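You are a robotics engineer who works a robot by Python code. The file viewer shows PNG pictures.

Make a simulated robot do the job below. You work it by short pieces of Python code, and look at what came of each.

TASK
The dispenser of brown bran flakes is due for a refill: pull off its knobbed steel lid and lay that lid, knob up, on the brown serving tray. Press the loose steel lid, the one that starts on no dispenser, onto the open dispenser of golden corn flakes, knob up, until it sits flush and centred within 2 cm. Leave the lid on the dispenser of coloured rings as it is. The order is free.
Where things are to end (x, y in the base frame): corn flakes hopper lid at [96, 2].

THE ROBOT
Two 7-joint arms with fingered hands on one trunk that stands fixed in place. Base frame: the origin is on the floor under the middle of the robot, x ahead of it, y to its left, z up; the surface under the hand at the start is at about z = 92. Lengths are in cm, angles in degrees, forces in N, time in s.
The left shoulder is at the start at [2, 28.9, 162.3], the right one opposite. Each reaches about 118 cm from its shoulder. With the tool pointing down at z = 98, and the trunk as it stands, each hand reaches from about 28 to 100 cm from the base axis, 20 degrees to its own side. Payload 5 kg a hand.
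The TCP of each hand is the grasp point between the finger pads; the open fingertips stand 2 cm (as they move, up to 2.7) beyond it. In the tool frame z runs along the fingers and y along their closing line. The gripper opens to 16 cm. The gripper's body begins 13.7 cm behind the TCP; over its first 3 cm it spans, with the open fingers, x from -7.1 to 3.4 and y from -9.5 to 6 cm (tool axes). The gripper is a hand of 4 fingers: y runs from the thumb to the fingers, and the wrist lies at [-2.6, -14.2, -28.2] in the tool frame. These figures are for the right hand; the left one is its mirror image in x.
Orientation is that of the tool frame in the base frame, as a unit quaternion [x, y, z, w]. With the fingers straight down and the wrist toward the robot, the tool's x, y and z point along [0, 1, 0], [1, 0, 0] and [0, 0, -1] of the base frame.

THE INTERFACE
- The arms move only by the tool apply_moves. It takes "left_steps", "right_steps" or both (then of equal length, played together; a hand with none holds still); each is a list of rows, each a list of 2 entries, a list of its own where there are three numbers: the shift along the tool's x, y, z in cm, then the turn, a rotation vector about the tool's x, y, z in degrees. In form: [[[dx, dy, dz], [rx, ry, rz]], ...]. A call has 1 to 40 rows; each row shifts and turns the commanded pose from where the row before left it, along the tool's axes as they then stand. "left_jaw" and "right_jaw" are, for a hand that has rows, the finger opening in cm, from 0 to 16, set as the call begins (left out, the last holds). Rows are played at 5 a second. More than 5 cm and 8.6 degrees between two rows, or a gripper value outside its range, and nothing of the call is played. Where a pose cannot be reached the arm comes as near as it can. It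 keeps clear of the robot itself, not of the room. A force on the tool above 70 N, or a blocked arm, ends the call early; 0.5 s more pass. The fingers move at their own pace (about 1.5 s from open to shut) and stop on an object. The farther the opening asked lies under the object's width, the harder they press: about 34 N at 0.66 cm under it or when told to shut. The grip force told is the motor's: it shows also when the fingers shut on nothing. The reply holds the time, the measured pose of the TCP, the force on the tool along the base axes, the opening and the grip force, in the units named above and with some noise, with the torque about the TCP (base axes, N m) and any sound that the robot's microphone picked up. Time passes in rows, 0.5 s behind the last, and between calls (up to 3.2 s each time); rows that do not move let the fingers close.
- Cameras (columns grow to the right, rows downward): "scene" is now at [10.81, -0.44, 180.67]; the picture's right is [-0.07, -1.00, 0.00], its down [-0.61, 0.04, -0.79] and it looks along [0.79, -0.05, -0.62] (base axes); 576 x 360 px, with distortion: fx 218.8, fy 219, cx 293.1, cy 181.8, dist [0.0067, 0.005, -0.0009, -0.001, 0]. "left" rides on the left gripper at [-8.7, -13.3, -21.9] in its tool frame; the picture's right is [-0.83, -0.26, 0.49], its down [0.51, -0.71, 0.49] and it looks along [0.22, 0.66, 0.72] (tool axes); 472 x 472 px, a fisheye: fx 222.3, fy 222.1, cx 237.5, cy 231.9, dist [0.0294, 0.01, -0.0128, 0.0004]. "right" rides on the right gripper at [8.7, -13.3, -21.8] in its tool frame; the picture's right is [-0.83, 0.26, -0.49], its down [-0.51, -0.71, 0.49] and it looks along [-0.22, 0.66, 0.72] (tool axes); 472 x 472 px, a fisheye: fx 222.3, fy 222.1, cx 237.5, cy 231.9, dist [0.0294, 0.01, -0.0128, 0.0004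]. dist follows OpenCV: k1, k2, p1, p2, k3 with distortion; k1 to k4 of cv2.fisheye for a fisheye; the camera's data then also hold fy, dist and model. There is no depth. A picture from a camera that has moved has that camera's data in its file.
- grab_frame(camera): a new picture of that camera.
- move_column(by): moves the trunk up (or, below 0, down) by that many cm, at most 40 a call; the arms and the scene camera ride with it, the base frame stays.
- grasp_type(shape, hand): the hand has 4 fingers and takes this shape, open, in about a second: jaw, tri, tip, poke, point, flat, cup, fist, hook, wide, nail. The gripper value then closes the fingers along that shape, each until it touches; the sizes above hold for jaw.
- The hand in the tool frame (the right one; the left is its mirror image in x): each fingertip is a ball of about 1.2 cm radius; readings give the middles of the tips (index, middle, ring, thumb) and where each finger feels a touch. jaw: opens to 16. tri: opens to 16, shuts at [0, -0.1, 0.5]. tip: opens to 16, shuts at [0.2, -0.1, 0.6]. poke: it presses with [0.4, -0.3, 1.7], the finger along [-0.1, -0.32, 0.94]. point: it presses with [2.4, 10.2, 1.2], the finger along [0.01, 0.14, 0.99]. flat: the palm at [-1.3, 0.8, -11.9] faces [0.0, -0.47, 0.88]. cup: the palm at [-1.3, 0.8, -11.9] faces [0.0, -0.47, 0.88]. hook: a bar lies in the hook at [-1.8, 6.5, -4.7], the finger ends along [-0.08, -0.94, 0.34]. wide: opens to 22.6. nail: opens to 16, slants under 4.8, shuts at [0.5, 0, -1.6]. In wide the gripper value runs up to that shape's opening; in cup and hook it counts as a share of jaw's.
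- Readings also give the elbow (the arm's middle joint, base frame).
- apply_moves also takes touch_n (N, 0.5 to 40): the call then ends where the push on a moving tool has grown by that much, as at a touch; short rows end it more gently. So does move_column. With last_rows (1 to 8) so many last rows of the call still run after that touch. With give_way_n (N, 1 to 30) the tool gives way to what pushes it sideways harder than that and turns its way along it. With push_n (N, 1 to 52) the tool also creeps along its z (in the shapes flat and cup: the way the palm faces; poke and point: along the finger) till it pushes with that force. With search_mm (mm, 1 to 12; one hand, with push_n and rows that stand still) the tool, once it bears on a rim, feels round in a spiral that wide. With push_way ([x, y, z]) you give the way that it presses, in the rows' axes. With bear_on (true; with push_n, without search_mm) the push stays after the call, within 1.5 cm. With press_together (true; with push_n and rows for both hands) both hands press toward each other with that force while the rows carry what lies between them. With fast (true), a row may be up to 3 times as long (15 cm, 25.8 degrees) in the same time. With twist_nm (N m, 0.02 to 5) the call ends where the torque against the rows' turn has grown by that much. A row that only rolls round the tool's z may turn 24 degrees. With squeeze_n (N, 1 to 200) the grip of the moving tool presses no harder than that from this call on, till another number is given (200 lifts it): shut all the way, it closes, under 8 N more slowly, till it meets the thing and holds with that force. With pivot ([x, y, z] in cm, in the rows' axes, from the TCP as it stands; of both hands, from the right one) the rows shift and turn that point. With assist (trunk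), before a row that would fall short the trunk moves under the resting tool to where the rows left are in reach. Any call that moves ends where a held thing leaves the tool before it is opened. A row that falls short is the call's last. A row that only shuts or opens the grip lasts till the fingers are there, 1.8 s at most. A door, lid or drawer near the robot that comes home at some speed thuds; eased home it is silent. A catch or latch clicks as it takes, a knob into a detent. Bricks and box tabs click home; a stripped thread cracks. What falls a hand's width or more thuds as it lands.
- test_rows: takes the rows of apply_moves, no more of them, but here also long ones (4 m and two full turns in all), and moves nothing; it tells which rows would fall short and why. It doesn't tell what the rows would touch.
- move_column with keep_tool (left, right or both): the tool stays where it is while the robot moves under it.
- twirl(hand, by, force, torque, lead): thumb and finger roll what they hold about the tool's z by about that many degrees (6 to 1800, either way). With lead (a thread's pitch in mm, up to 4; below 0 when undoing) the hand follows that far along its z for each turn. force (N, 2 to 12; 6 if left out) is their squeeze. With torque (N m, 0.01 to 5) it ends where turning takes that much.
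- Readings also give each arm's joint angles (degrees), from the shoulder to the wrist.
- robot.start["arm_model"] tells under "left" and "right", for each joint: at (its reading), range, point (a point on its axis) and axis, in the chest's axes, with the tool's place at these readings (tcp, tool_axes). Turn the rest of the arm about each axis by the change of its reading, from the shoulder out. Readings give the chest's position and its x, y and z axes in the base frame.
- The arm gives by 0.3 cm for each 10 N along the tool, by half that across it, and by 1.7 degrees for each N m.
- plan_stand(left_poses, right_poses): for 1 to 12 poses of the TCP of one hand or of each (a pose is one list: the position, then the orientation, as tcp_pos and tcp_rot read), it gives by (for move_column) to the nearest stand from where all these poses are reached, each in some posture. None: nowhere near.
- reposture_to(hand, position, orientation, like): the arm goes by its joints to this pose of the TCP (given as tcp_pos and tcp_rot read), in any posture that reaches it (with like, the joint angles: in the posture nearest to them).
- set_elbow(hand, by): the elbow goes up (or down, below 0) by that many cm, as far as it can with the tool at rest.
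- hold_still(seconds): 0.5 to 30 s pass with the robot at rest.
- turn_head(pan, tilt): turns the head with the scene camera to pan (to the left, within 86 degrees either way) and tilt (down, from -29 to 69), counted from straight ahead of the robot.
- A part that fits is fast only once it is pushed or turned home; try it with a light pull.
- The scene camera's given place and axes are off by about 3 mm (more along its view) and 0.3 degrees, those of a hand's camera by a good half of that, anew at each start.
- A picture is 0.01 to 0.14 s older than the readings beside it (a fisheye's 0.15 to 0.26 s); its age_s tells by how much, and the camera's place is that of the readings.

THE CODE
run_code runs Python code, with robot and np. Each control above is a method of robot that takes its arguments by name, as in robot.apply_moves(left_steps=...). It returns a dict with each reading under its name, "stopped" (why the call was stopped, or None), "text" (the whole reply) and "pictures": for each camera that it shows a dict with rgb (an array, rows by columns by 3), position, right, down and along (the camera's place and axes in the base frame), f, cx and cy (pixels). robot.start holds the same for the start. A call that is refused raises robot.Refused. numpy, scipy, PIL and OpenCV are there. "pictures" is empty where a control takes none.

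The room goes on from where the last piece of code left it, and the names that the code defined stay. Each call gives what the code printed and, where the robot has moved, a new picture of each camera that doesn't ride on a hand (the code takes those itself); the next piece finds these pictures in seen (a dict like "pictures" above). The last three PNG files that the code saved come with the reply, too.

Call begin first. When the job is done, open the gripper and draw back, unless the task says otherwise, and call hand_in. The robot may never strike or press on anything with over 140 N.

Request:
begin()

```text
The code runs in /workdir/runs/start0.
time_s: 0.0
left_tcp_pos: [47.33, 18.87, 162.7]
left_tcp_rot: [0.707, 0.707, 0.0, 0.001]
left_ft_force: [-0.7, 0.0, 0.2]
left_ft_torque: [0.03, 0.03, -0.03]
left_opening: 15.95
left_grasp_force: 0.0
left_shape: jaw
left_fingertips: [[-1.09, 9.13, 0.51], [1.88, 9.24, 0.55], [4.83, 9.31, -0.02], [0.02, -9.29, 0.27]]
left_joint angles: [148.1, 49.6, 74.3, 130.8, 100.3, 81.6, -101.4]
left_elbow: [19.45, 61.01, 188.83]
right_tcp_pos: [78.47, -26.98, 161.49]
right_tcp_rot: [0.707, 0.707, 0.0, -0.001]
right_ft_force: [0.1, 0.7, 0.1]
right_ft_torque: [0.0, -0.01, 0.0]
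right_opening: 15.96
right_grasp_force: 0.2
right_shape: jaw
right_fingertips: [[1.05, 9.08, 0.43], [-1.91, 9.19, 0.63], [-4.84, 9.24, 0.06], [0.01, -9.22, 0.34]]
right_joint angles: [156.0, 3.4, 2.7, 87.2, -7.6, -31.7, 4.8]
right_elbow: [23.4, -31.44, 201.6]
trunk travel left (down, up): [-62.5, 6.5]
chest position: [1.09, 0.16, 162.2]
chest axes: [[1.0, -0.0002, -0.0065], [0.0002, 1.0, -0.0007], [0.0065, 0.0007, 1.0]]
head pan, tilt: [-3.8, 37.6]
at 0 s; pictures: scene
```

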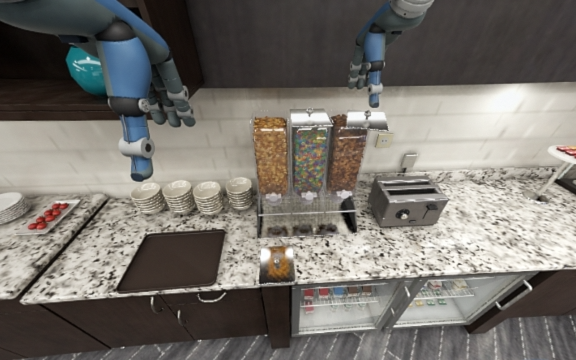

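```python
import cv2, numpy as np, json
from PIL import Image
print(robot.start.keys())
p=robot.start['pictures']['scene']
print({k:v for k,v in p.items() if k!='rgb'})
def save(img,name,scale=1,crop=None):
    if crop is not None:
        x0,y0,x1,y1=crop
        img=img[y0:y1,x0:x1]
    img=cv2.resize(img,None,fx=scale,fy=scale,interpolation=cv2.INTER_CUBIC)
    Image.fromarray(img).save(name)
save(p['rgb'],'s.png',5,(220,90,420,300))
r=robot.grab_frame(camera='left'); print(r.keys()); L=r['pictures']['left']
r=robot.grab_frame(camera='right'); R=r['pictures']['right']
print({k:v for k,v in L.items() if k!='rgb'})
save(L['rgb'],'l.png',2); save(R['rgb'],'r.png',2)
print(robot.start['arm_model'])
```

```text
dict_keys(['stopped', 'text', 'time_s', 'left_tcp_pos', 'left_tcp_rot', 'left_ft_force', 'left_ft_torque', 'left_opening', 'left_grasp_force', 'left_shape', 'left_fingertips', 'left_joint angles', 'left_elbow', 'right_tcp_pos', 'right_tcp_rot', 'right_ft_force', 'right_ft_torque', 'right_opening', 'right_grasp_force', 'right_shape', 'right_fingertips', 'right_joint angles', 'right_elbow', 'trunk travel left (down, up)', 'chest position', 'chest axes', 'head pan, tilt', 'pictures', 'arm_model'])
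{'position': array([ 10.81,  -0.44, 180.67]), 'right': array([-0.0659, -0.9978,  0.0012]), 'down': array([-0.6138,  0.0396, -0.7884]), 'along': array([ 0.7867, -0.0526, -0.6151]), 'f': 218.8, 'cx': 293.1, 'cy': 181.8, 'fy': 219.0, 'dist': array([ 0.0067,  0.005 , -0.0009, -0.001 ,  0.    ]), 'model': 'radial', 'age_s': 0.032}
dict_keys(['stopped', 'text', 'taken', 'pictures'])
{'position': array([ 34.07,  10.17, 184.43]), 'right': array([-0.2584, -0.835 , -0.4858]), 'down': array([-0.7097,  0.5053, -0.491 ]), 'along': array([ 0.6554,  0.218 , -0.7231]), 'f': 222.3, 'cx': 237.5, 'cy': 231.9, 'fy': 222.1, 'dist': array([ 0.0294,  0.01  , -0.0128,  0.0004]), 'model': 'fisheye', 'age_s': 0.188}
{'left': {'at': [148.05, 49.57, 74.26, 130.77, 100.33, 81.64, -101.37], 'range': [[-66.0, 170.0], [-23.0, 147.0], [-147.0, 147.0], [2.0, 144.0], [-164.0, 164.0], [-115.0, 115.0], [-172.0, 172.0]], 'point': [[0.94, 20.71, 0.12], [0.94, 28.79, 0.12], [5.5, 39.0, 7.54], [18.26, 60.65, 26.52], [23.76, 48.42, 29.11], [30.6, 21.19, 29.21], [33.97, 21.2, 24.86]], 'axis': [[0.0, -1.0, -0.0007], [-0.852, -0.0004, 0.5236], [-0.3396, -0.7608, -0.5531], [0.7119, 0.1764, -0.6797], [-0.2437, 0.9698, -0.0036], [0.7756, 0.1971, 0.5996], [-0.6115, -0.0008, 0.7912]], 'slides': [False, False, False, False, False, False, False], 'tcp': [45.19, 18.58, 1.19], 'tool_axes': [[-0.0005, 1.0, 0.0007], [0.9999, 0.0005, 0.0122], [0.0122, 0.0007, -0.9999]]}, 'right': {'at': [156.0, 3.4, 2.68, 87.22, -7.58, -31.72, 4.77], 'range': [[-66.0, 170.0], [-23.0, 147.0], [-147.0, 147.0], [2.0, 144.0], [-164.0, 164.0], [-115.0, 115.0], [-172.0, 172.0]], 'point': [[0.94, -20.94, 0.08], [0.94, -29.03, 0.08], [6.31, -29.83, 12.35], [22.01, -31.54, 39.6], [35.58, -31.18, 38.17], [61.82, -29.94, 28.26], [65.18, -29.94, 23.91]],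 'axis': [[0.0, -1.0, -0.0007], [0.9162, 0.0003, -0.4007], [0.4, -0.06, 0.9146], [-0.0191, 0.9971, 0.0738], [0.9346, 0.044, -0.3529], [0.0658, -0.9966, 0.05], [0.6113, 0.0007, -0.7914]], 'slides': [False, False, False, False, False, False, False], 'tcp': [76.39, -27.28, 0.24], 'tool_axes': [[0.0, 1.0, 0.0009], [0.9999, 0.0, 0.0119], [0.0119, 0.0009, -0.9999]]}}
at 0 s; pictures: s.png, l.png, r.png
```

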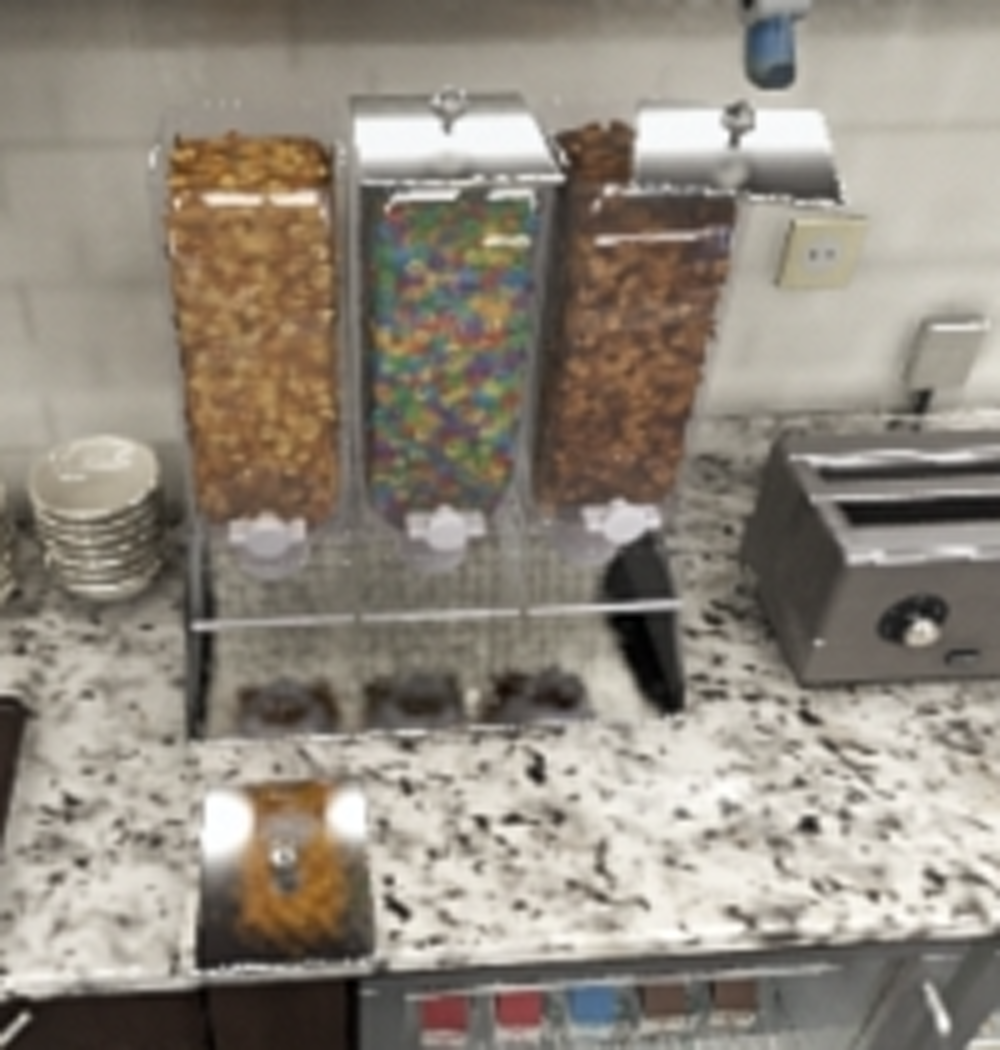

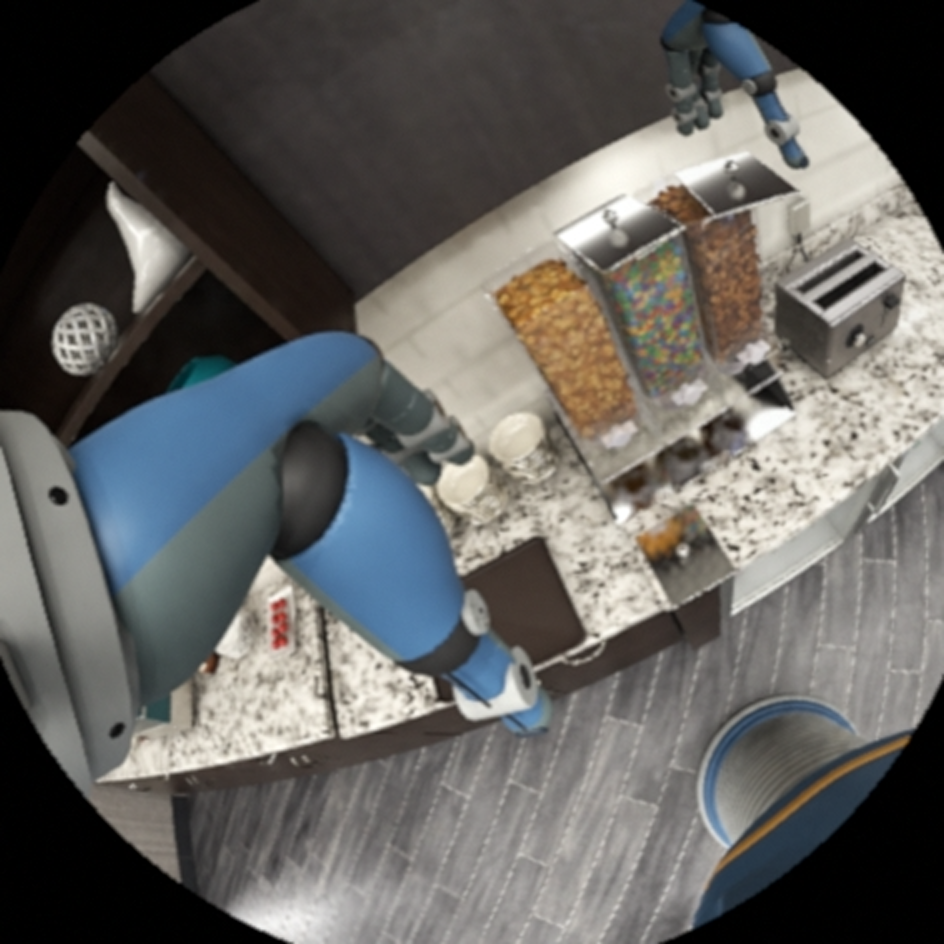

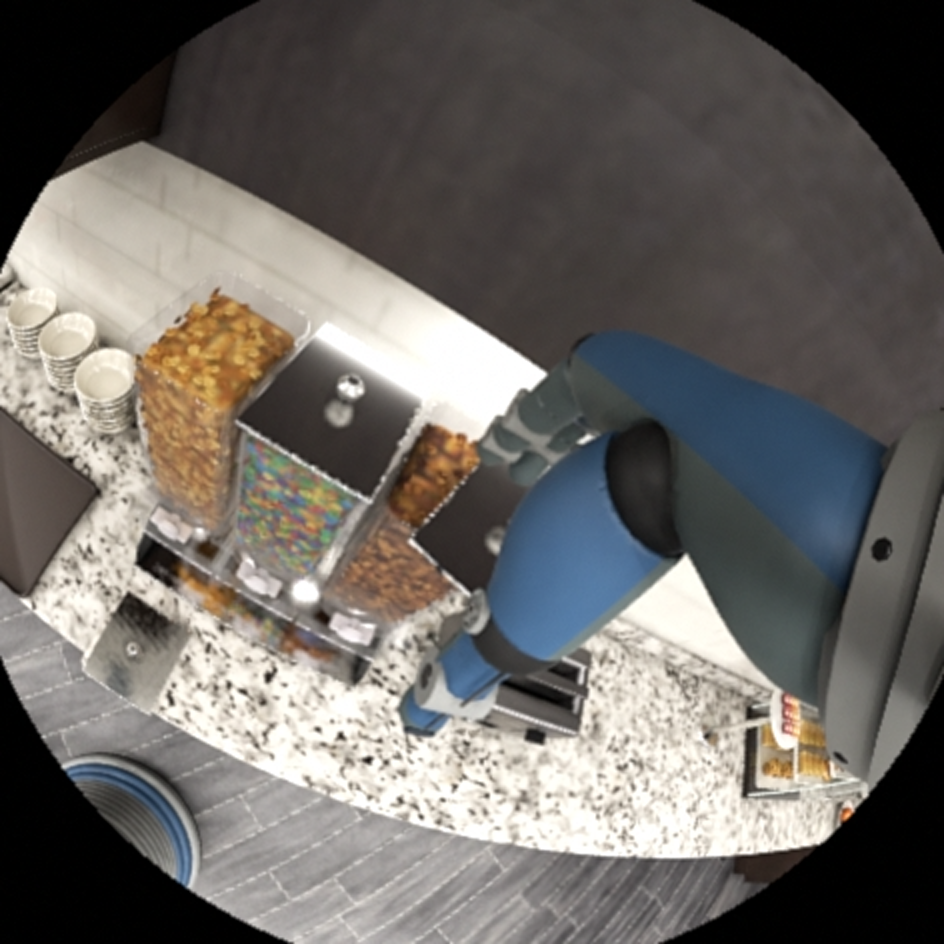

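```python
from scipy.spatial.transform import Rotation as Rot
S0=p; L0=L; R0=R
def Rm(c): return np.stack([c['right'],c['down'],c['along']],1)
def Km(c): return np.array([[c['f'],0,c['cx']],[0,c['fy'],c['cy']],[0,0,1.]])
def ray(c,u,v):
    pt=np.array([[[u,v]]],float)
    if c['model']=='fisheye':
        mx=(u-c['cx'])/c['f']; my=(v-c['cy'])/c['fy']; td=np.hypot(mx,my); k=c['dist']; th=td
        for i in range(30):
            th=td/(1+k[0]*th**2+k[1]*th**4+k[2]*th**6+k[3]*th**8)
        d=np.array([mx/td*np.sin(th),my/td*np.sin(th),np.cos(th)])
    else:
        n=cv2.undistortPoints(pt,Km(c),np.array(c['dist']))[0,0]
        d=np.array([n[0],n[1],1.])
    d=Rm(c)@d
    return np.array(c['position'],float), d/np.linalg.norm(d)
def proj(c,P):
    P=np.atleast_2d(np.array(P,float)); q=(P-c['position'])@Rm(c)
    if c['model']=='fisheye':
        r=np.hypot(q[:,0],q[:,1]); th=np.arctan2(r,q[:,2]); k=c['dist']
        td=th*(1+k[0]*th**2+k[1]*th**4+k[2]*th**6+k[3]*th**8)
        return np.stack([c['f']*td*q[:,0]/r+c['cx'],c['fy']*td*q[:,1]/r+c['cy']],1)
    uv,_=cv2.projectPoints(q,np.zeros(3),np.zeros(3),Km(c),np.array(c['dist']))
    return uv[:,0]
def tri(*obs):
    A=np.zeros((3,3)); b=np.zeros(3)
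    for c,u,v in obs:
        o,d=ray(c,u,v); M=np.eye(3)-np.outer(d,d); A+=M; b+=M@o
    P=np.linalg.solve(A,b)
    res=[float(np.linalg.norm(proj(c,P)[0]-[u,v])) for c,u,v in obs]
    return P.round(2),np.round(res,1)
def onz(c,u,v,z):
    o,d=ray(c,u,v); return (o+d*(z-o[2])/d[2]).round(2)
def onx(c,u,v,x):
    o,d=ray(c,u,v); return (o+d*(x-o[0])/d[0]).round(2)
def zoom(c,name,crop,scale=6,grid=10,pts=None,lines=None,gamma=1.0):
    x0,y0,x1,y1=[int(v) for v in crop]
    H,W=c['rgb'].shape[:2]
    x0=max(0,x0);y0=max(0,y0);x1=min(W,x1);y1=min(H,y1)
    img=c['rgb'][y0:y1,x0:x1]
    if gamma!=1: img=(255*(img/255.)**gamma).astype(np.uint8)
    img=cv2.resize(img,None,fx=scale,fy=scale,interpolation=cv2.INTER_CUBIC).copy()
    def T(u,v): return (int(round((u-x0+0.5)*scale-0.5)),int(round((v-y0+0.5)*scale-0.5)))
    if grid:
        for u in range((x0//grid+1)*grid,x1,grid):
            a=T(u,y0)[0]; cv2.line(img,(a,0),(a,8),(255,0,0),1); cv2.putText(img,str(u),(a-12,20),0,0.4,(255,0,0),1)
            for v in range((y0//grid+1)*grid,y1,grid):
                cv2.circle(img,T(u,v),1,(0,255,255),-1)
        for v in range((y0//grid+1)*grid,y1,grid):
            a=T(x0,v)[1]; cv2.line(img,(0,a),(8,a),(255,0,0),1); cv2.putText(img,str(v),(10,a+4),0,0.4,(255,0,0),1)
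    if pts is not None:
        for u,v in proj(c,pts): cv2.drawMarker(img,T(u,v),(0,255,0),cv2.MARKER_CROSS,10,1)
    if lines is not None:
        for ln in lines:
            ln=np.array(ln,float)
            for a,b in zip(ln[:-1],ln[1:]):
                uv=proj(c,np.linspace(a,b,12))
                for q,w in zip(uv[:-1],uv[1:]): cv2.line(img,T(*q),T(*w),(255,0,255),1,cv2.LINE_AA)
    Image.fromarray(img).save(name)
print('mid knob',tri((S0,309.5,110),(L0,305,108.5),(R0,175,193.5)))
print('bran knob',tri((S0,367.5,113.5),(L0,365.5,83)))
print('loose knob',tri((S0,276.5,261),(L0,341.5,275),(R0,66,324)))
print('cab corner',tri((S0,203,87),(L0,178,151),(R0,80,68)))
zoom(R0,'r.png',(50,120,270,320),5)
zoom(L0,'l.png',(230,60,420,200),6)
zoom(S0,'s.png',(240,95,400,160),7)
```

```text
mid knob (array([ 95.97, -13.25, 149.49]), array([1.7, 1.6, 1.5]))
bran knob (array([ 89.47, -33.87, 150.62]), array([1.1, 1.2]))
loose knob (array([65.46,  2.51, 94.6 ]), array([1.5, 1.6, 0.5]))
cab corner (array([111.78,  30.82, 154.77]), array([1.2, 2.5, 2.6]))
at 0 s; pictures: r.png, l.png, s.png
```

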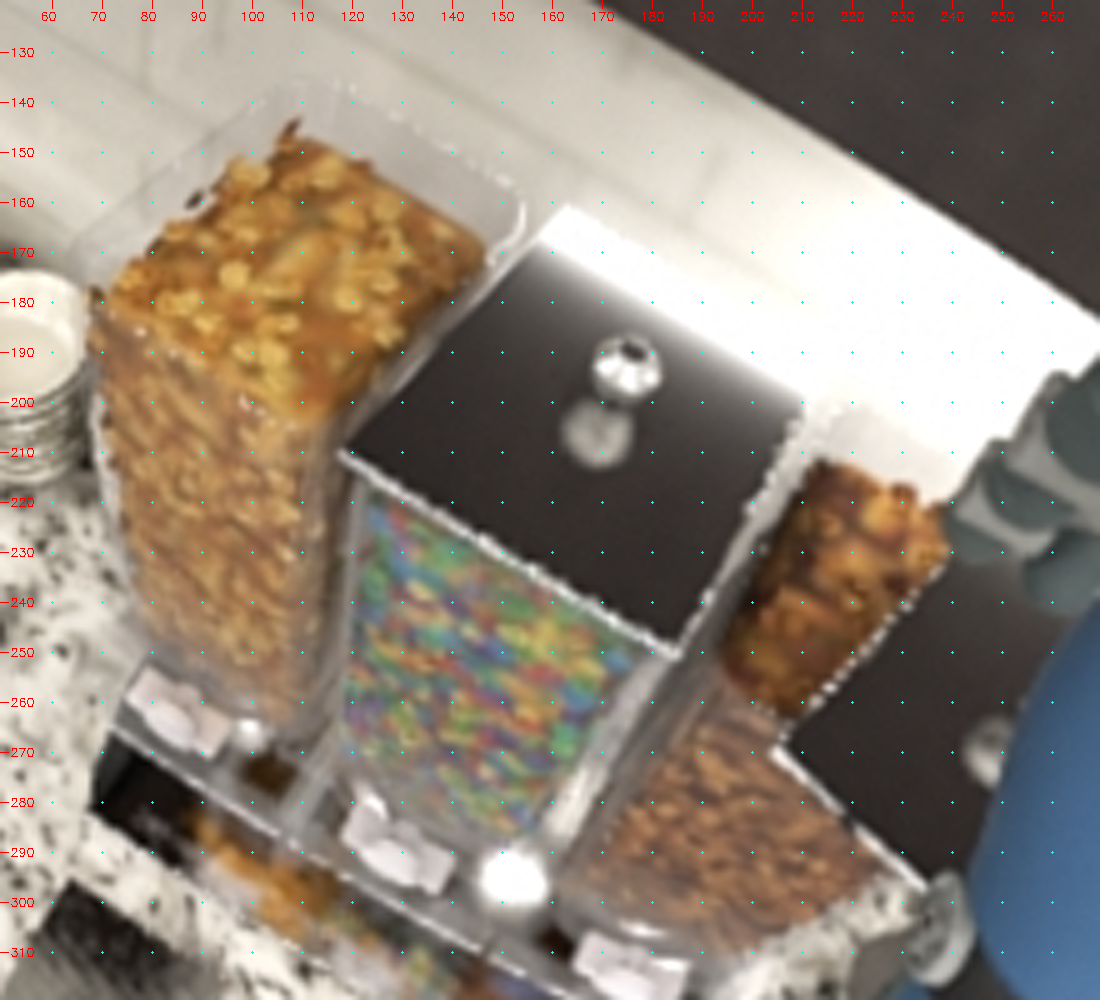

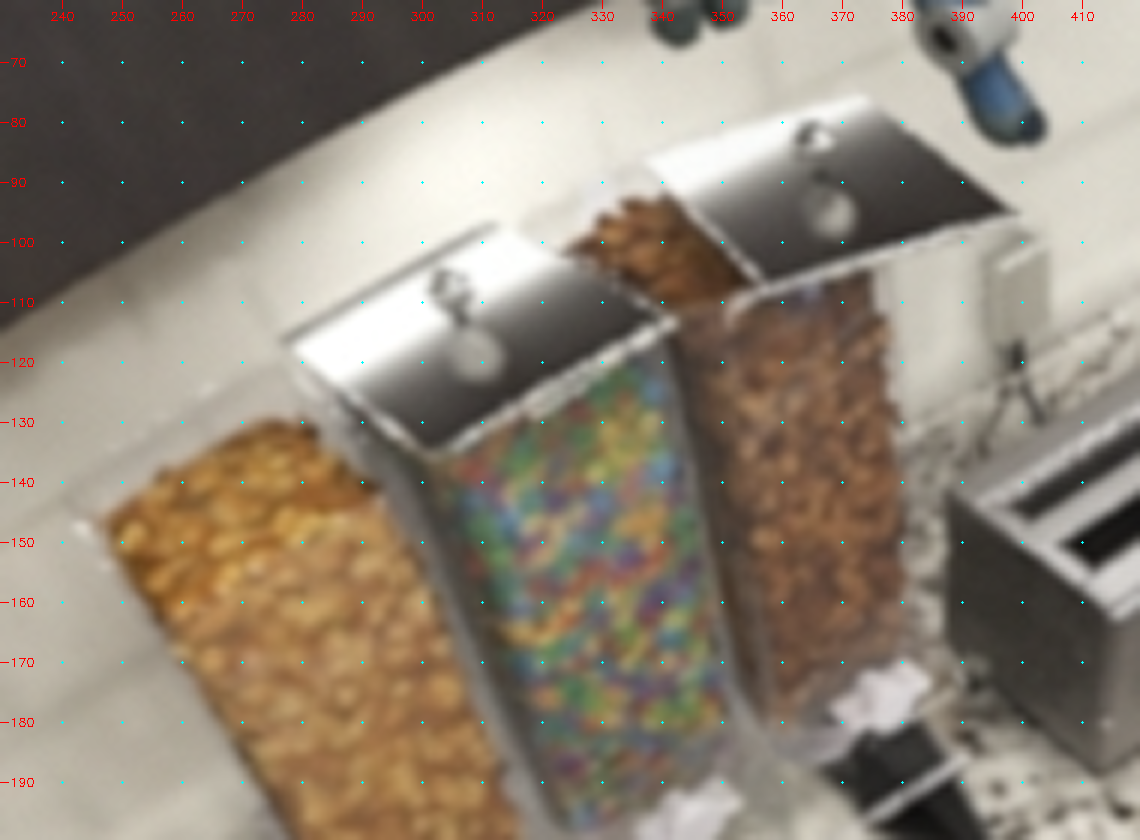

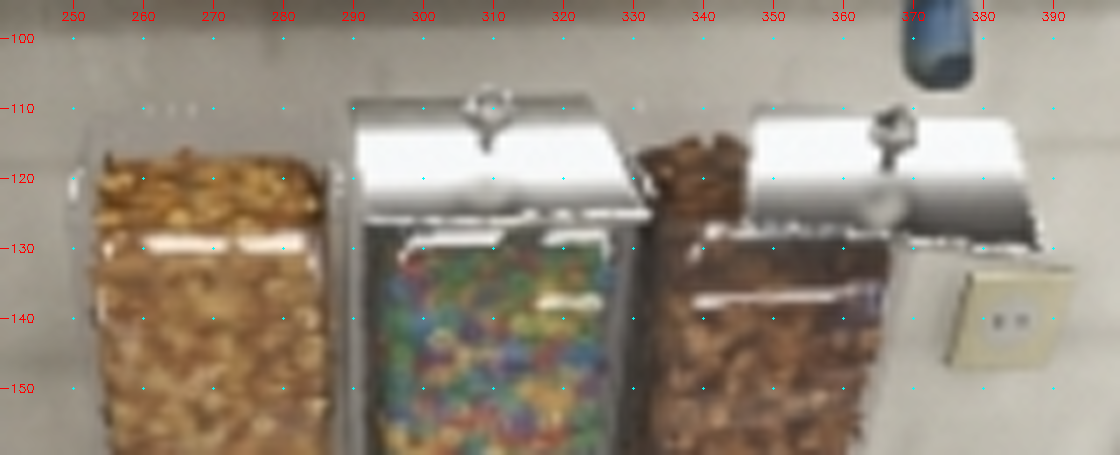

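```python
for n,a,b,c in [('BL',(163,160.5),(277,117),(289.5,108.5)),('BR',(211.5,199),(311.5,97),(323,108)),('FR',(185,250.5),(342,113),(332.5,125)),('FL',(118,210.5),(301,135.5),(291.5,126))]:
    print('mid',n,tri((R0,*a),(L0,*b),(S0,*c)))
for n,b,c in [('BL',(337,87),(347,110)),('BR',(373.5,76),(383.5,111)),('FR',(399,95),(388,130)),('FL',(357,108),(346,127))]:
    print('bran',n,tri((L0,*b),(S0,*c)), onz(L0,*b,147),onz(S0,*c,147))
print(tri((L0,357,108),(S0,346,127),(R0,204.5,269.5)))
zoom(S0,'s.png',(110,215,310,305),6)
zoom(L0,'l.png',(220,240,380,350),7)
zoom(R0,'r.png',(0,190,130,370),6)
```

```text
mid BL (array([105.12,  -5.73, 147.04]), array([1.2, 1.9, 1.4]))
mid BR (array([102.29, -20.  , 148.04]), array([3.4, 0.4, 1.7]))
mid FR (array([ 87.15, -20.79, 147.03]), array([1.3, 1.2, 1.4]))
mid FL (array([ 87.2 ,  -5.73, 147.03]), array([1.8, 1.7, 2.1]))
bran BL (array([ 99.  , -28.85, 148.57]), array([0.9, 0.8])) [102.41 -31.06 147.  ] [102.47 -29.81 147.  ]
bran BR (array([ 94.15, -41.97, 149.29]), array([0., 0.])) [ 98.07 -45.37 147.  ] [100.25 -45.01 147.  ]
bran FR (array([ 79.53, -38.19, 148.31]), array([0.9, 0.9])) [ 81.53 -40.43 147.  ] [ 81.75 -39.28 147.  ]
bran FL (array([ 83.92, -24.61, 147.87]), array([0.9, 0.8])) [ 85.47 -25.83 147.  ] [ 85.29 -24.91 147.  ]
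(array([ 85.77, -25.66, 146.85]), array([1. , 1.6, 1.5]))
at 0 s; pictures: s.png, l.png, r.png
```

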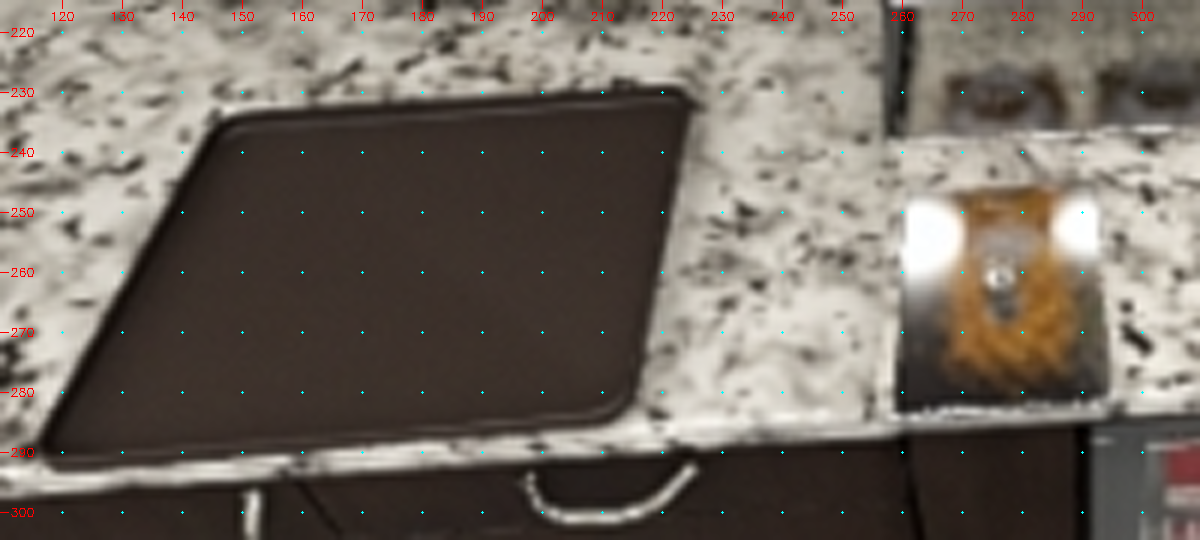

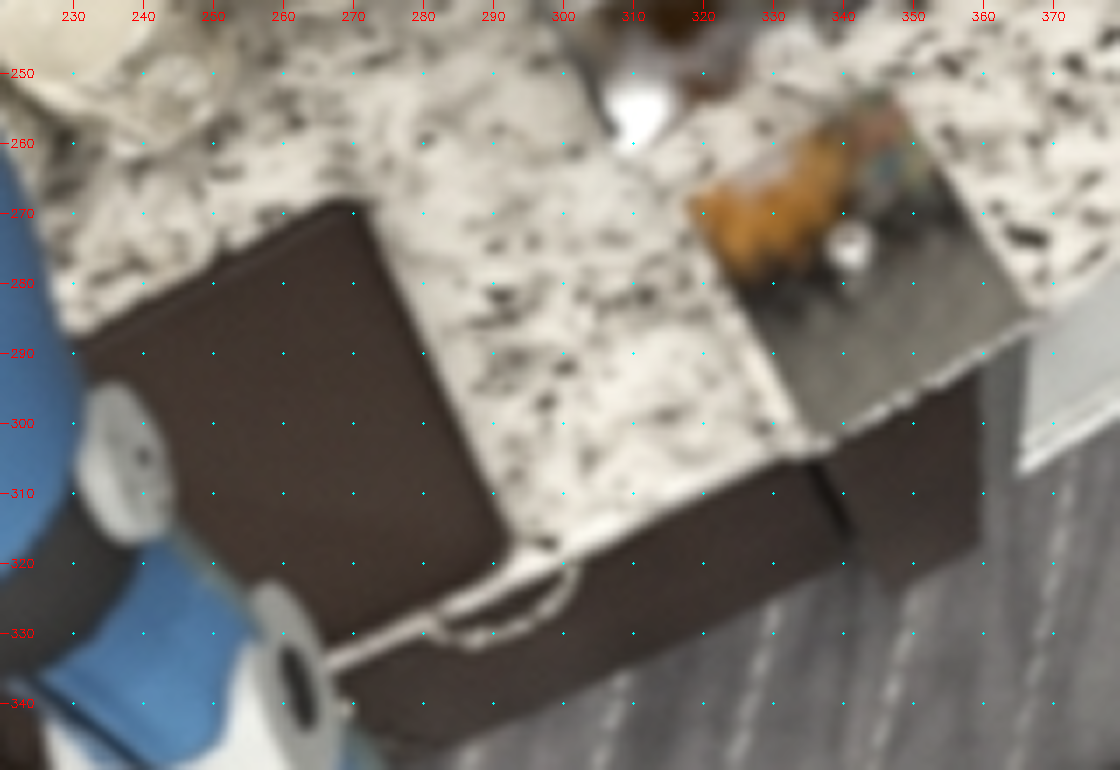

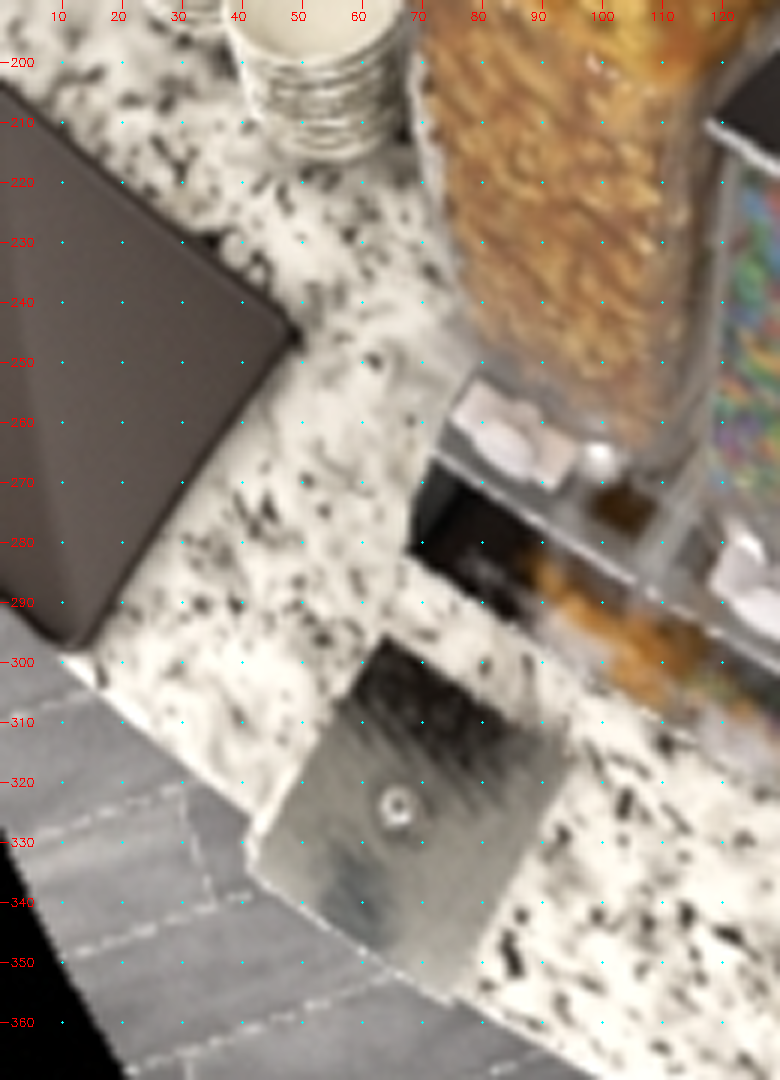

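```python
state={'r':robot.start}
def upd(r):
    if 'left_tcp_pos' in r or 'right_tcp_pos' in r:
        state['r']={**state['r'],**r}
    return r
def pose(h):
    r=state['r']; return np.array(r[h+'_tcp_pos'],float), Rot.from_quat(r[h+'_tcp_rot'])
DOWN=Rot.from_matrix(np.array([[0,1,0],[1,0,0],[0,0,-1.]]).T)
def ori(yaw=0,tilt=0,roll=0):
    # tilt>0: fingers point forward
    return Rot.from_euler('z',yaw,degrees=True)*Rot.from_euler('y',-tilt,degrees=True)*Rot.from_euler('x',roll,degrees=True)*DOWN
def mkrows(p0,R0_,p1,R1,step=3.0,ang=6.0,n=None):
    p0=np.array(p0,float); p1=np.array(p1,float)
    rv=(R0_.inv()*R1).as_rotvec()
    if n is None: n=max(1,int(np.ceil(max(np.linalg.norm(p1-p0)/step,np.degrees(np.linalg.norm(rv))/ang))))
    rows=[]
    for i in range(n):
        Rc=R0_*Rot.from_rotvec(rv*i/n)
        rows.append([Rc.inv().apply((p1-p0)/n).tolist(),np.degrees(rv/n).tolist()])
    return rows
Z=[[0,0,0],[0,0,0]]
def brief(r,h):
    keys=['tcp_pos','tcp_rot','ft_force','ft_torque','opening','grasp_force','elbow','joint angles']
    print('t',r.get('time_s'),'stopped',r.get('stopped'))
    print({k:(np.array(r[h+'_'+k]).tolist()) for k in keys if h+'_'+k in r})
def goto(h,p1,R1=None,step=3.0,ang=6.0,still=0,quiet=False,**kw):
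    p0,Ra=pose(h)
    if R1 is None: R1=Ra
    rows=mkrows(p0,Ra,p1,R1,step,ang)+[Z]*still
    for i in range(0,len(rows),40):
        r=upd(robot.apply_moves(**{h+'_steps':rows[i:i+40]},**kw))
        if r['stopped']: break
    if not quiet: brief(r,h)
    return r
def test(h,*wps):
    p0,Ra=pose(h); rows=[]
    for p1,R1 in wps:
        rows+=mkrows(p0,Ra,p1,R1,step=8,ang=15); p0,Ra=p1,R1
    r=robot.test_rows(**{h+'_steps':rows}); print(len(rows),r['text']); return r
def snap(c): return robot.grab_frame(camera=c)['pictures'][c]
test('right',([74,-46,164],ori()))
r=goto('right',[74,-46,164],ori())
print(r['text'])
R1=snap('right')
zoom(R1,'r.png',(0,0,472,472),2,grid=40,lines=[[[111.8,30,154.8],[111.8,-60,154.8]]])
zoom(R1,'r2.png',(80,130,260,300),6)
```

```text
3 every row is in reach
right fingertips at the last pose, as now bent (base frame): [[82.9, -45.1, 163.6], [83.0, -48.1, 163.5], [83.1, -51.0, 164.1], [64.5, -46.2, 163.8]]
t 2.8 stopped None
{'tcp_pos': [73.74, -46.4, 164.0], 'tcp_rot': [0.707, 0.707, 0.0, -0.001], 'ft_force': [-0.1, -1.1, 0.2], 'ft_torque': [0.03, 0.02, 0.02], 'opening': 15.96, 'grasp_force': 0.0, 'elbow': [18.15, -44.3, 201.01], 'joint angles': [162.3, 19.6, -4.4, 87.3, -12.7, -36.4, -8.4]}
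time_s: 2.8
left_tcp_pos: [47.31, 18.7, 162.72]
left_tcp_rot: [0.707, 0.707, 0.0, 0.0]
left_ft_force: [0.3, 0.2, 0.3]
left_ft_torque: [0.0, 0.01, 0.0]
left_opening: 15.95
left_grasp_force: 0.1
left_shape: jaw
left_fingertips: [[-1.09, 9.13, 0.51], [1.88, 9.24, 0.55], [4.83, 9.31, -0.02], [0.02, -9.29, 0.27]]
left_joint angles: [148.0, 49.6, 74.2, 130.7, 100.3, 81.6, -101.5]
left_elbow: [19.45, 61.01, 188.83]
right_tcp_pos: [73.74, -46.4, 164.0]
right_tcp_rot: [0.707, 0.707, 0.0, -0.001]
right_ft_force: [-0.1, -1.1, 0.2]
right_ft_torque: [0.03, 0.02, 0.02]
right_opening: 15.96
right_grasp_force: 0.0
right_shape: jaw
right_fingertips: [[1.05, 9.08, 0.43], [-1.91, 9.19, 0.63], [-4.84, 9.24, 0.06], [0.01, -9.22, 0.34]]
right_joint angles: [162.3, 19.6, -4.4, 87.3, -12.7, -36.4, -8.4]
right_elbow: [18.15, -44.3, 201.01]
right joints allow a turn about the tool's z of: [130.0, -90.0]
trunk travel left (down, up): [-62.5, 6.5]
chest position: [0.94, -0.07, 162.24]
chest axes: [[1.0, -0.0001, -0.0058], [0.0001, 1.0, 0.0007], [0.0058, -0.0007, 1.0]]
head pan, tilt: [-3.8, 37.6]
at 3 s; pictures: scene, r.png, r2.png
```

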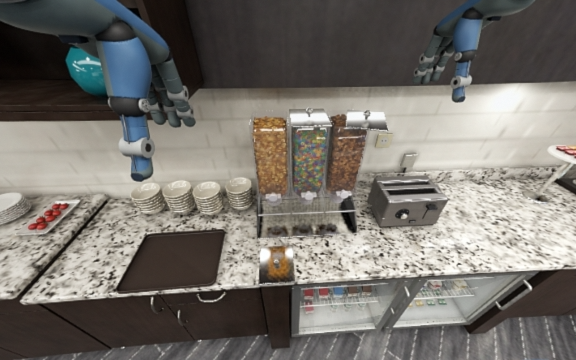

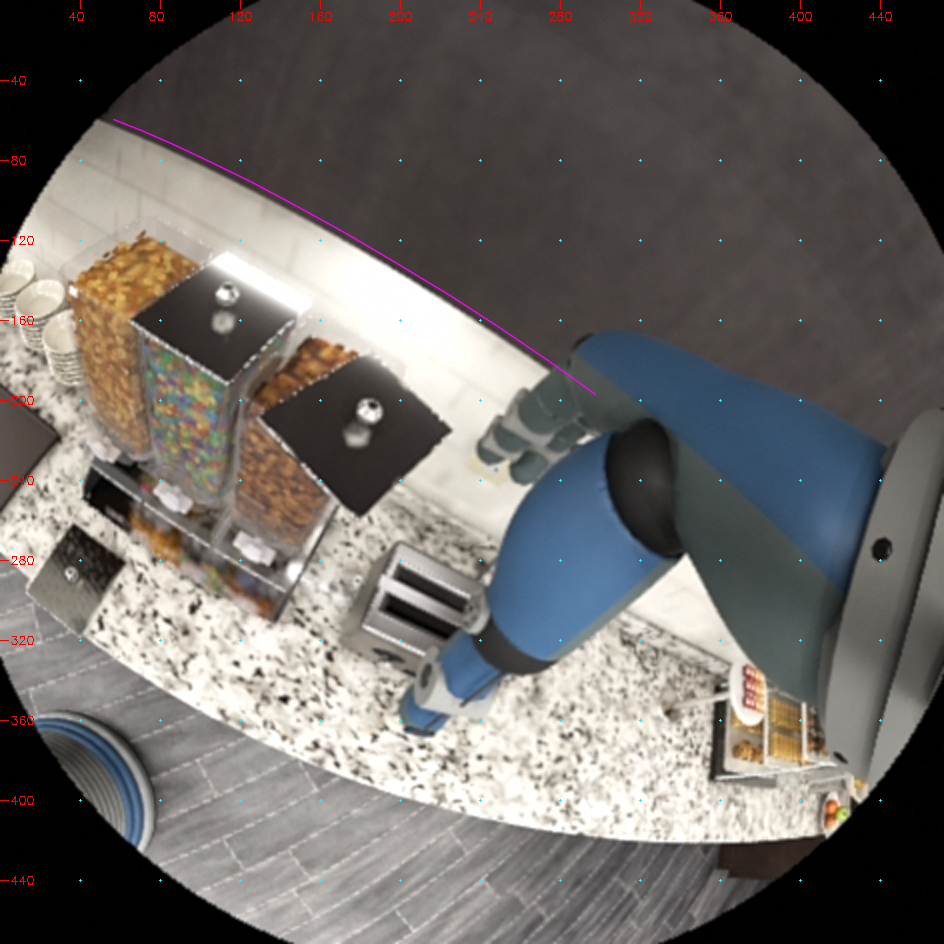

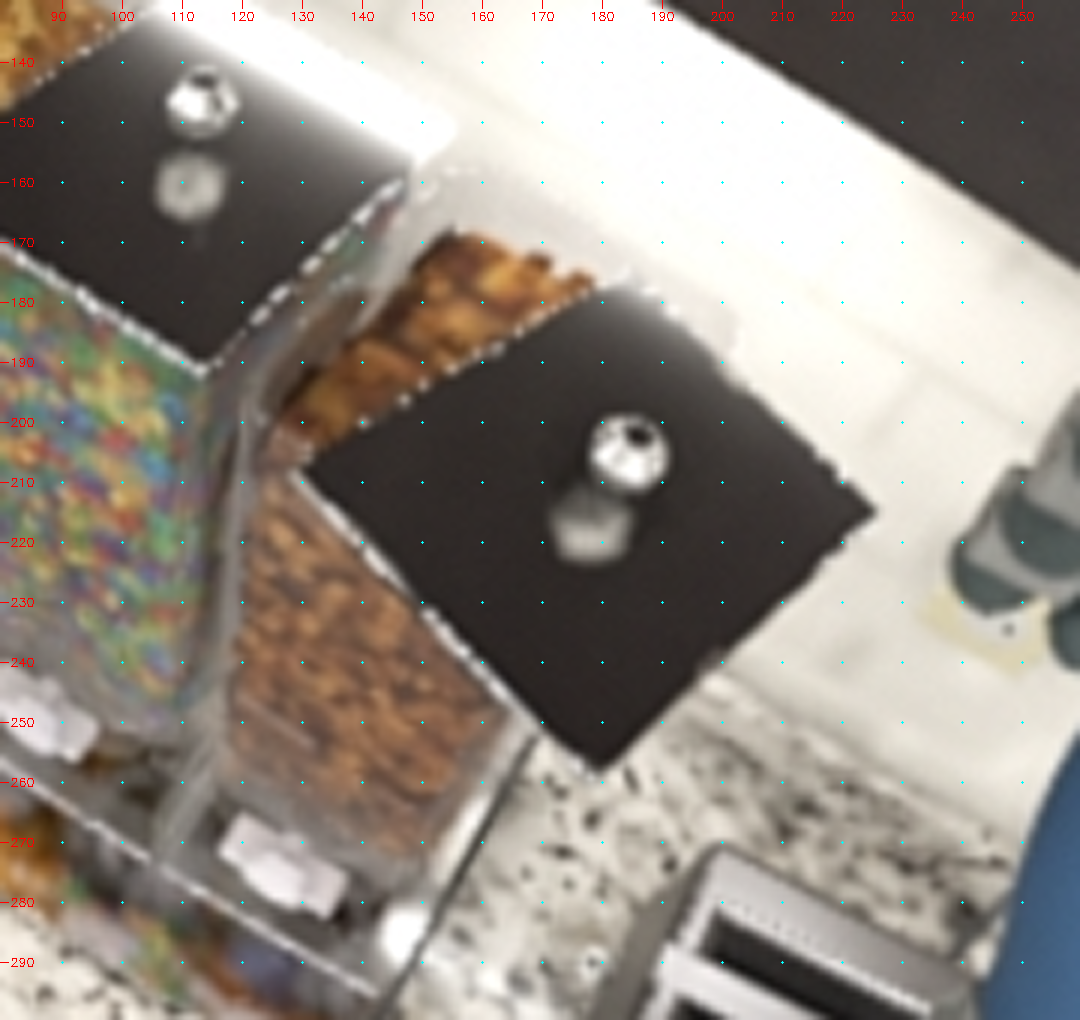

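```python
print('bran knob',tri((S0,367.5,113.5),(L0,365.5,83),(R1,184.5,205.2)))
print('mid knob',tri((S0,309.5,110),(L0,305,108.5),(R0,175,193.5),(R1,113.3,146.7)))
for n,a,b,c in [('BL',(184.5,175.5),(337,87),(347,110)),('BR',(225.5,215),(373.5,76),(383.5,111)),('FR',(179.5,258),(399,95),(388,130)),('FL',(128.5,208),(357,108),(346,127))]:
    print('bran',n,tri((R1,*a),(L0,*b),(S0,*c)))
for x in (100,105,108,110,112,114):
    print(x,onx(S0,300,86.5,x),onx(R1,225,149.5,x),onx(R0,225,153.5,x))
t=test('right',([68,-48,143],ori(tilt=45)))
```

```text
bran knob (array([ 91.89, -35.35, 149.5 ]), array([1.7, 1.5, 0.9]))
mid knob (array([ 96.04, -13.26, 149.45]), array([1.7, 1.7, 1.3, 0.1]))
bran BL (array([102.95, -30.76, 146.79]), array([1. , 1.5, 1.8]))
bran BR (array([ 97.73, -44.53, 147.63]), array([1.5, 1.4, 1.8]))
bran FR (array([ 81.63, -39.87, 147.08]), array([1.1, 1.4, 1.8]))
bran FL (array([ 85.75, -25.57, 146.82]), array([0.7, 1.2, 1.4]))
100 [100.    -9.04 157.52] [100.   -36.53 161.54] [100.   -17.88 161.34]
105 [105.    -9.52 156.22] [105.   -36.37 158.48] [105.   -17.79 158.17]
108 [108.    -9.81 155.44] [108.   -36.28 156.64] [108.   -17.74 156.27]
110 [110.   -10.01 154.92] [110.   -36.22 155.41] [110.  -17.7 155. ]
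112 [112.  -10.2 154.4] [112.   -36.16 154.18] [112.   -17.66 153.73]
114 [114.   -10.39 153.88] [114.   -36.1  152.95] [114.   -17.63 152.46]
4 every row is in reach
right fingertips at the last pose, as now bent (base frame): [[74.9, -46.7, 149.2], [75.0, -49.7, 149.2], [74.7, -52.6, 149.7], [61.8, -47.9, 136.3]]
at 3 s; pictures: scene
```

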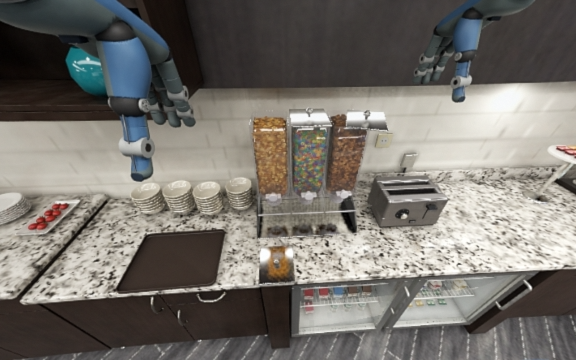

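```python
r=goto('right',[68,-53,162],ori(tilt=15),quiet=True)
r=goto('right',[72,-53,140],ori(tilt=48),still=1)
R2=snap('right'); print(R2['position'])
zoom(R2,'r.png',(0,0,472,472),2,grid=40)
c=proj(R2,[94,-25,147])[0]
zoom(R2,'r2.png',(c[0]-90,c[1]-70,c[0]+90,c[1]+70),6)
```

```text
t 8.6 stopped None
{'tcp_pos': [72.2, -53.43, 140.04], 'tcp_rot': [0.647, 0.645, 0.288, 0.287], 'ft_force': [-0.4, 0.1, -0.3], 'ft_torque': [0.0, 0.03, -0.01], 'opening': 15.96, 'grasp_force': 0.1, 'elbow': [35.91, -43.41, 187.7], 'joint angles': [130.7, 16.7, -29.2, 119.7, 148.2, -83.0, -164.6]}
[ 47.11 -44.77 144.64]
at 9 s; pictures: scene, r.png, r2.png
```

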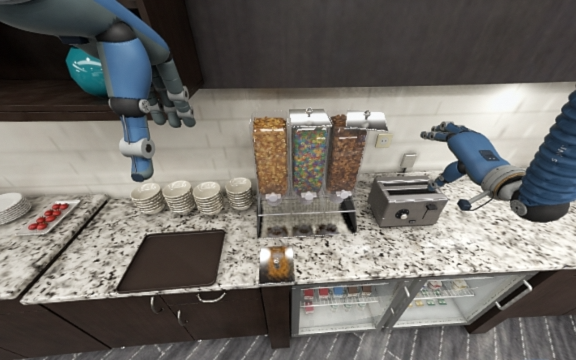

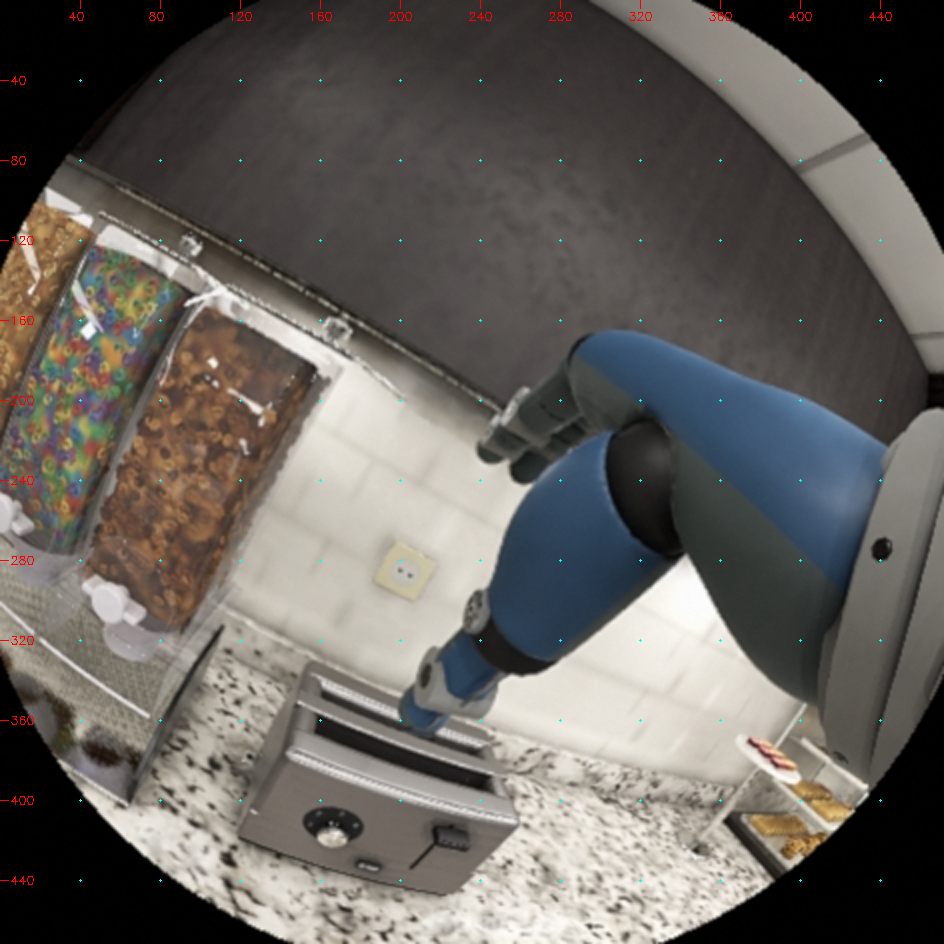

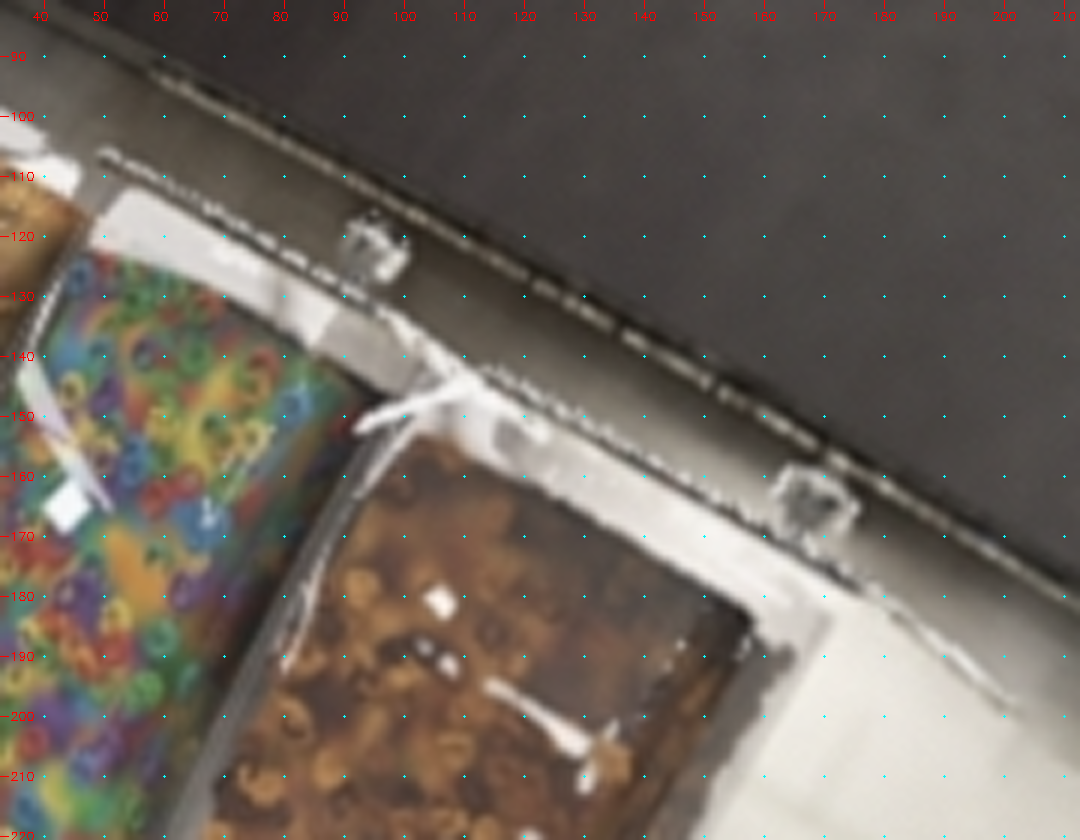

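```python
print('bran knob',tri((R1,184.5,205.2),(R2,168.5,164.5)), tri((S0,367.5,113.5),(L0,365.5,83),(R1,184.5,205.2),(R2,168.5,164.5)))
print('mid knob',tri((R0,175,193.5),(R1,113.3,146.7),(R2,95,122.3)))
print('FR',tri((R1,179.5,258),(R2,202,199.5)),'FL',tri((R1,128.5,208),(R0,204.5,269.5),(R2,114,142)))
print('midFL',tri((R0,118,210.5),(R2,49,106)))
test('right',([68,-53,162],ori(tilt=15)),([78,-40,163],ori()))
for t_ in (0,10,20):
    print(t_,robot.plan_stand(right_poses=[[91.9,-35.4,149.5]+ori(tilt=t_).as_quat().tolist(),[91.9,-35.4,158]+ori(tilt=t_).as_quat().tolist()])['text'])
    print(t_,robot.plan_stand(left_poses=[[96,2,149.5]+ori(tilt=t_).as_quat().tolist(),[96,2,154]+ori(tilt=t_).as_quat().tolist()])['text'])
```

```text
bran knob (array([ 92.3 , -35.51, 149.21]), array([0.2, 0.2])) (array([ 92.15, -35.48, 149.3 ]), array([1.7, 1.7, 0.2, 0.7]))
mid knob (array([ 96.04, -13.42, 149.52]), array([0.6, 0.4, 0.2]))
FR (array([ 82.31, -42.6 , 146.09]), array([12.2, 15.6])) FL (array([ 85.66, -25.86, 147.11]), array([0.4, 0.2, 0.2]))
midFL (array([ 87.15,  -5.95, 146.94]), array([0.8, 0.6]))
6 every row is in reach
right fingertips at the last pose, as now bent (base frame): [[87.0, -38.7, 162.4], [87.0, -41.7, 162.3], [87.1, -44.6, 162.9], [68.5, -39.8, 162.6]]
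0 by: 0.0
0 by: None
10 by: 0.0
10 by: 0.0
20 by: 0.0
20 by: 0.0
at 9 s; pictures: scene
```

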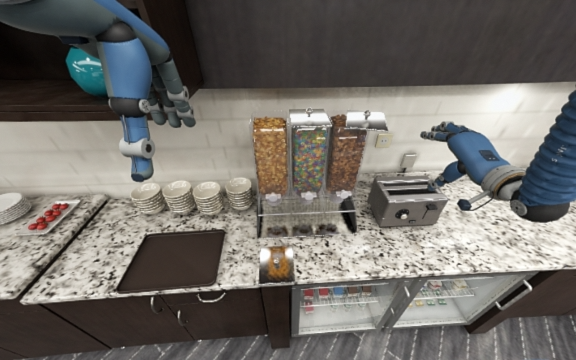

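```python
r=goto('right',[68,-53,162],ori(tilt=15),quiet=True)
r=goto('right',[76,-40,163],ori())
r=upd(robot.grasp_type(shape='tri',hand='right')); print(r['right_fingertips'])
for j in (8,5,3,2.2,1):
    r=upd(robot.apply_moves(right_steps=[Z]*3,right_jaw=j)); print(j,r['right_opening'],r['right_fingertips'])
    if j==2.2: Rt=snap('right'); St=snap('scene'); Lt=snap('left')
zoom(Rt,'r.png',(130,130,400,400),4,grid=20)
zoom(Lt,'l.png',(300,0,440,110),7)
```

```text
t 13.4 stopped None
{'tcp_pos': [76.16, -40.29, 162.83], 'tcp_rot': [0.709, 0.706, 0.003, 0.004], 'ft_force': [-0.8, 0.2, -0.1], 'ft_torque': [0.04, -0.03, 0.0], 'opening': 15.96, 'grasp_force': 0.1, 'elbow': [27.09, -19.42, 198.54], 'joint angles': [148.8, -15.0, -38.6, 88.0, 60.6, -48.6, -51.9]}
[[1.56, 9.16, 0.48], [-1.54, 9.19, 0.57], [-4.5, -1.05, -8.43], [0.01, -9.22, 0.34]]
8 7.94 [[1.53, 5.22, 0.6], [-1.55, 5.19, 0.59], [-4.45, -1.07, -8.62], [-0.03, -5.43, 0.54]]
5 4.99 [[1.52, 3.7, 0.56], [-1.53, 3.67, 0.61], [-4.46, -1.08, -8.7], [0.01, -3.78, 0.53]]
3 2.95 [[1.49, 2.7, 0.55], [-1.58, 2.71, 0.62], [-4.46, -1.08, -8.7], [-0.02, -2.88, 0.52]]
2.2 2.14 [[1.65, 2.3, 0.63], [-1.5, 2.34, 0.57], [-4.46, -1.08, -8.7], [-0.15, -2.56, 0.56]]
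1 1.02 [[1.48, 1.7, 0.64], [-1.54, 1.7, 0.59], [-4.46, -1.08, -8.7], [0.0, -1.81, 0.44]]
at 23 s; pictures: scene, r.png, l.png
```

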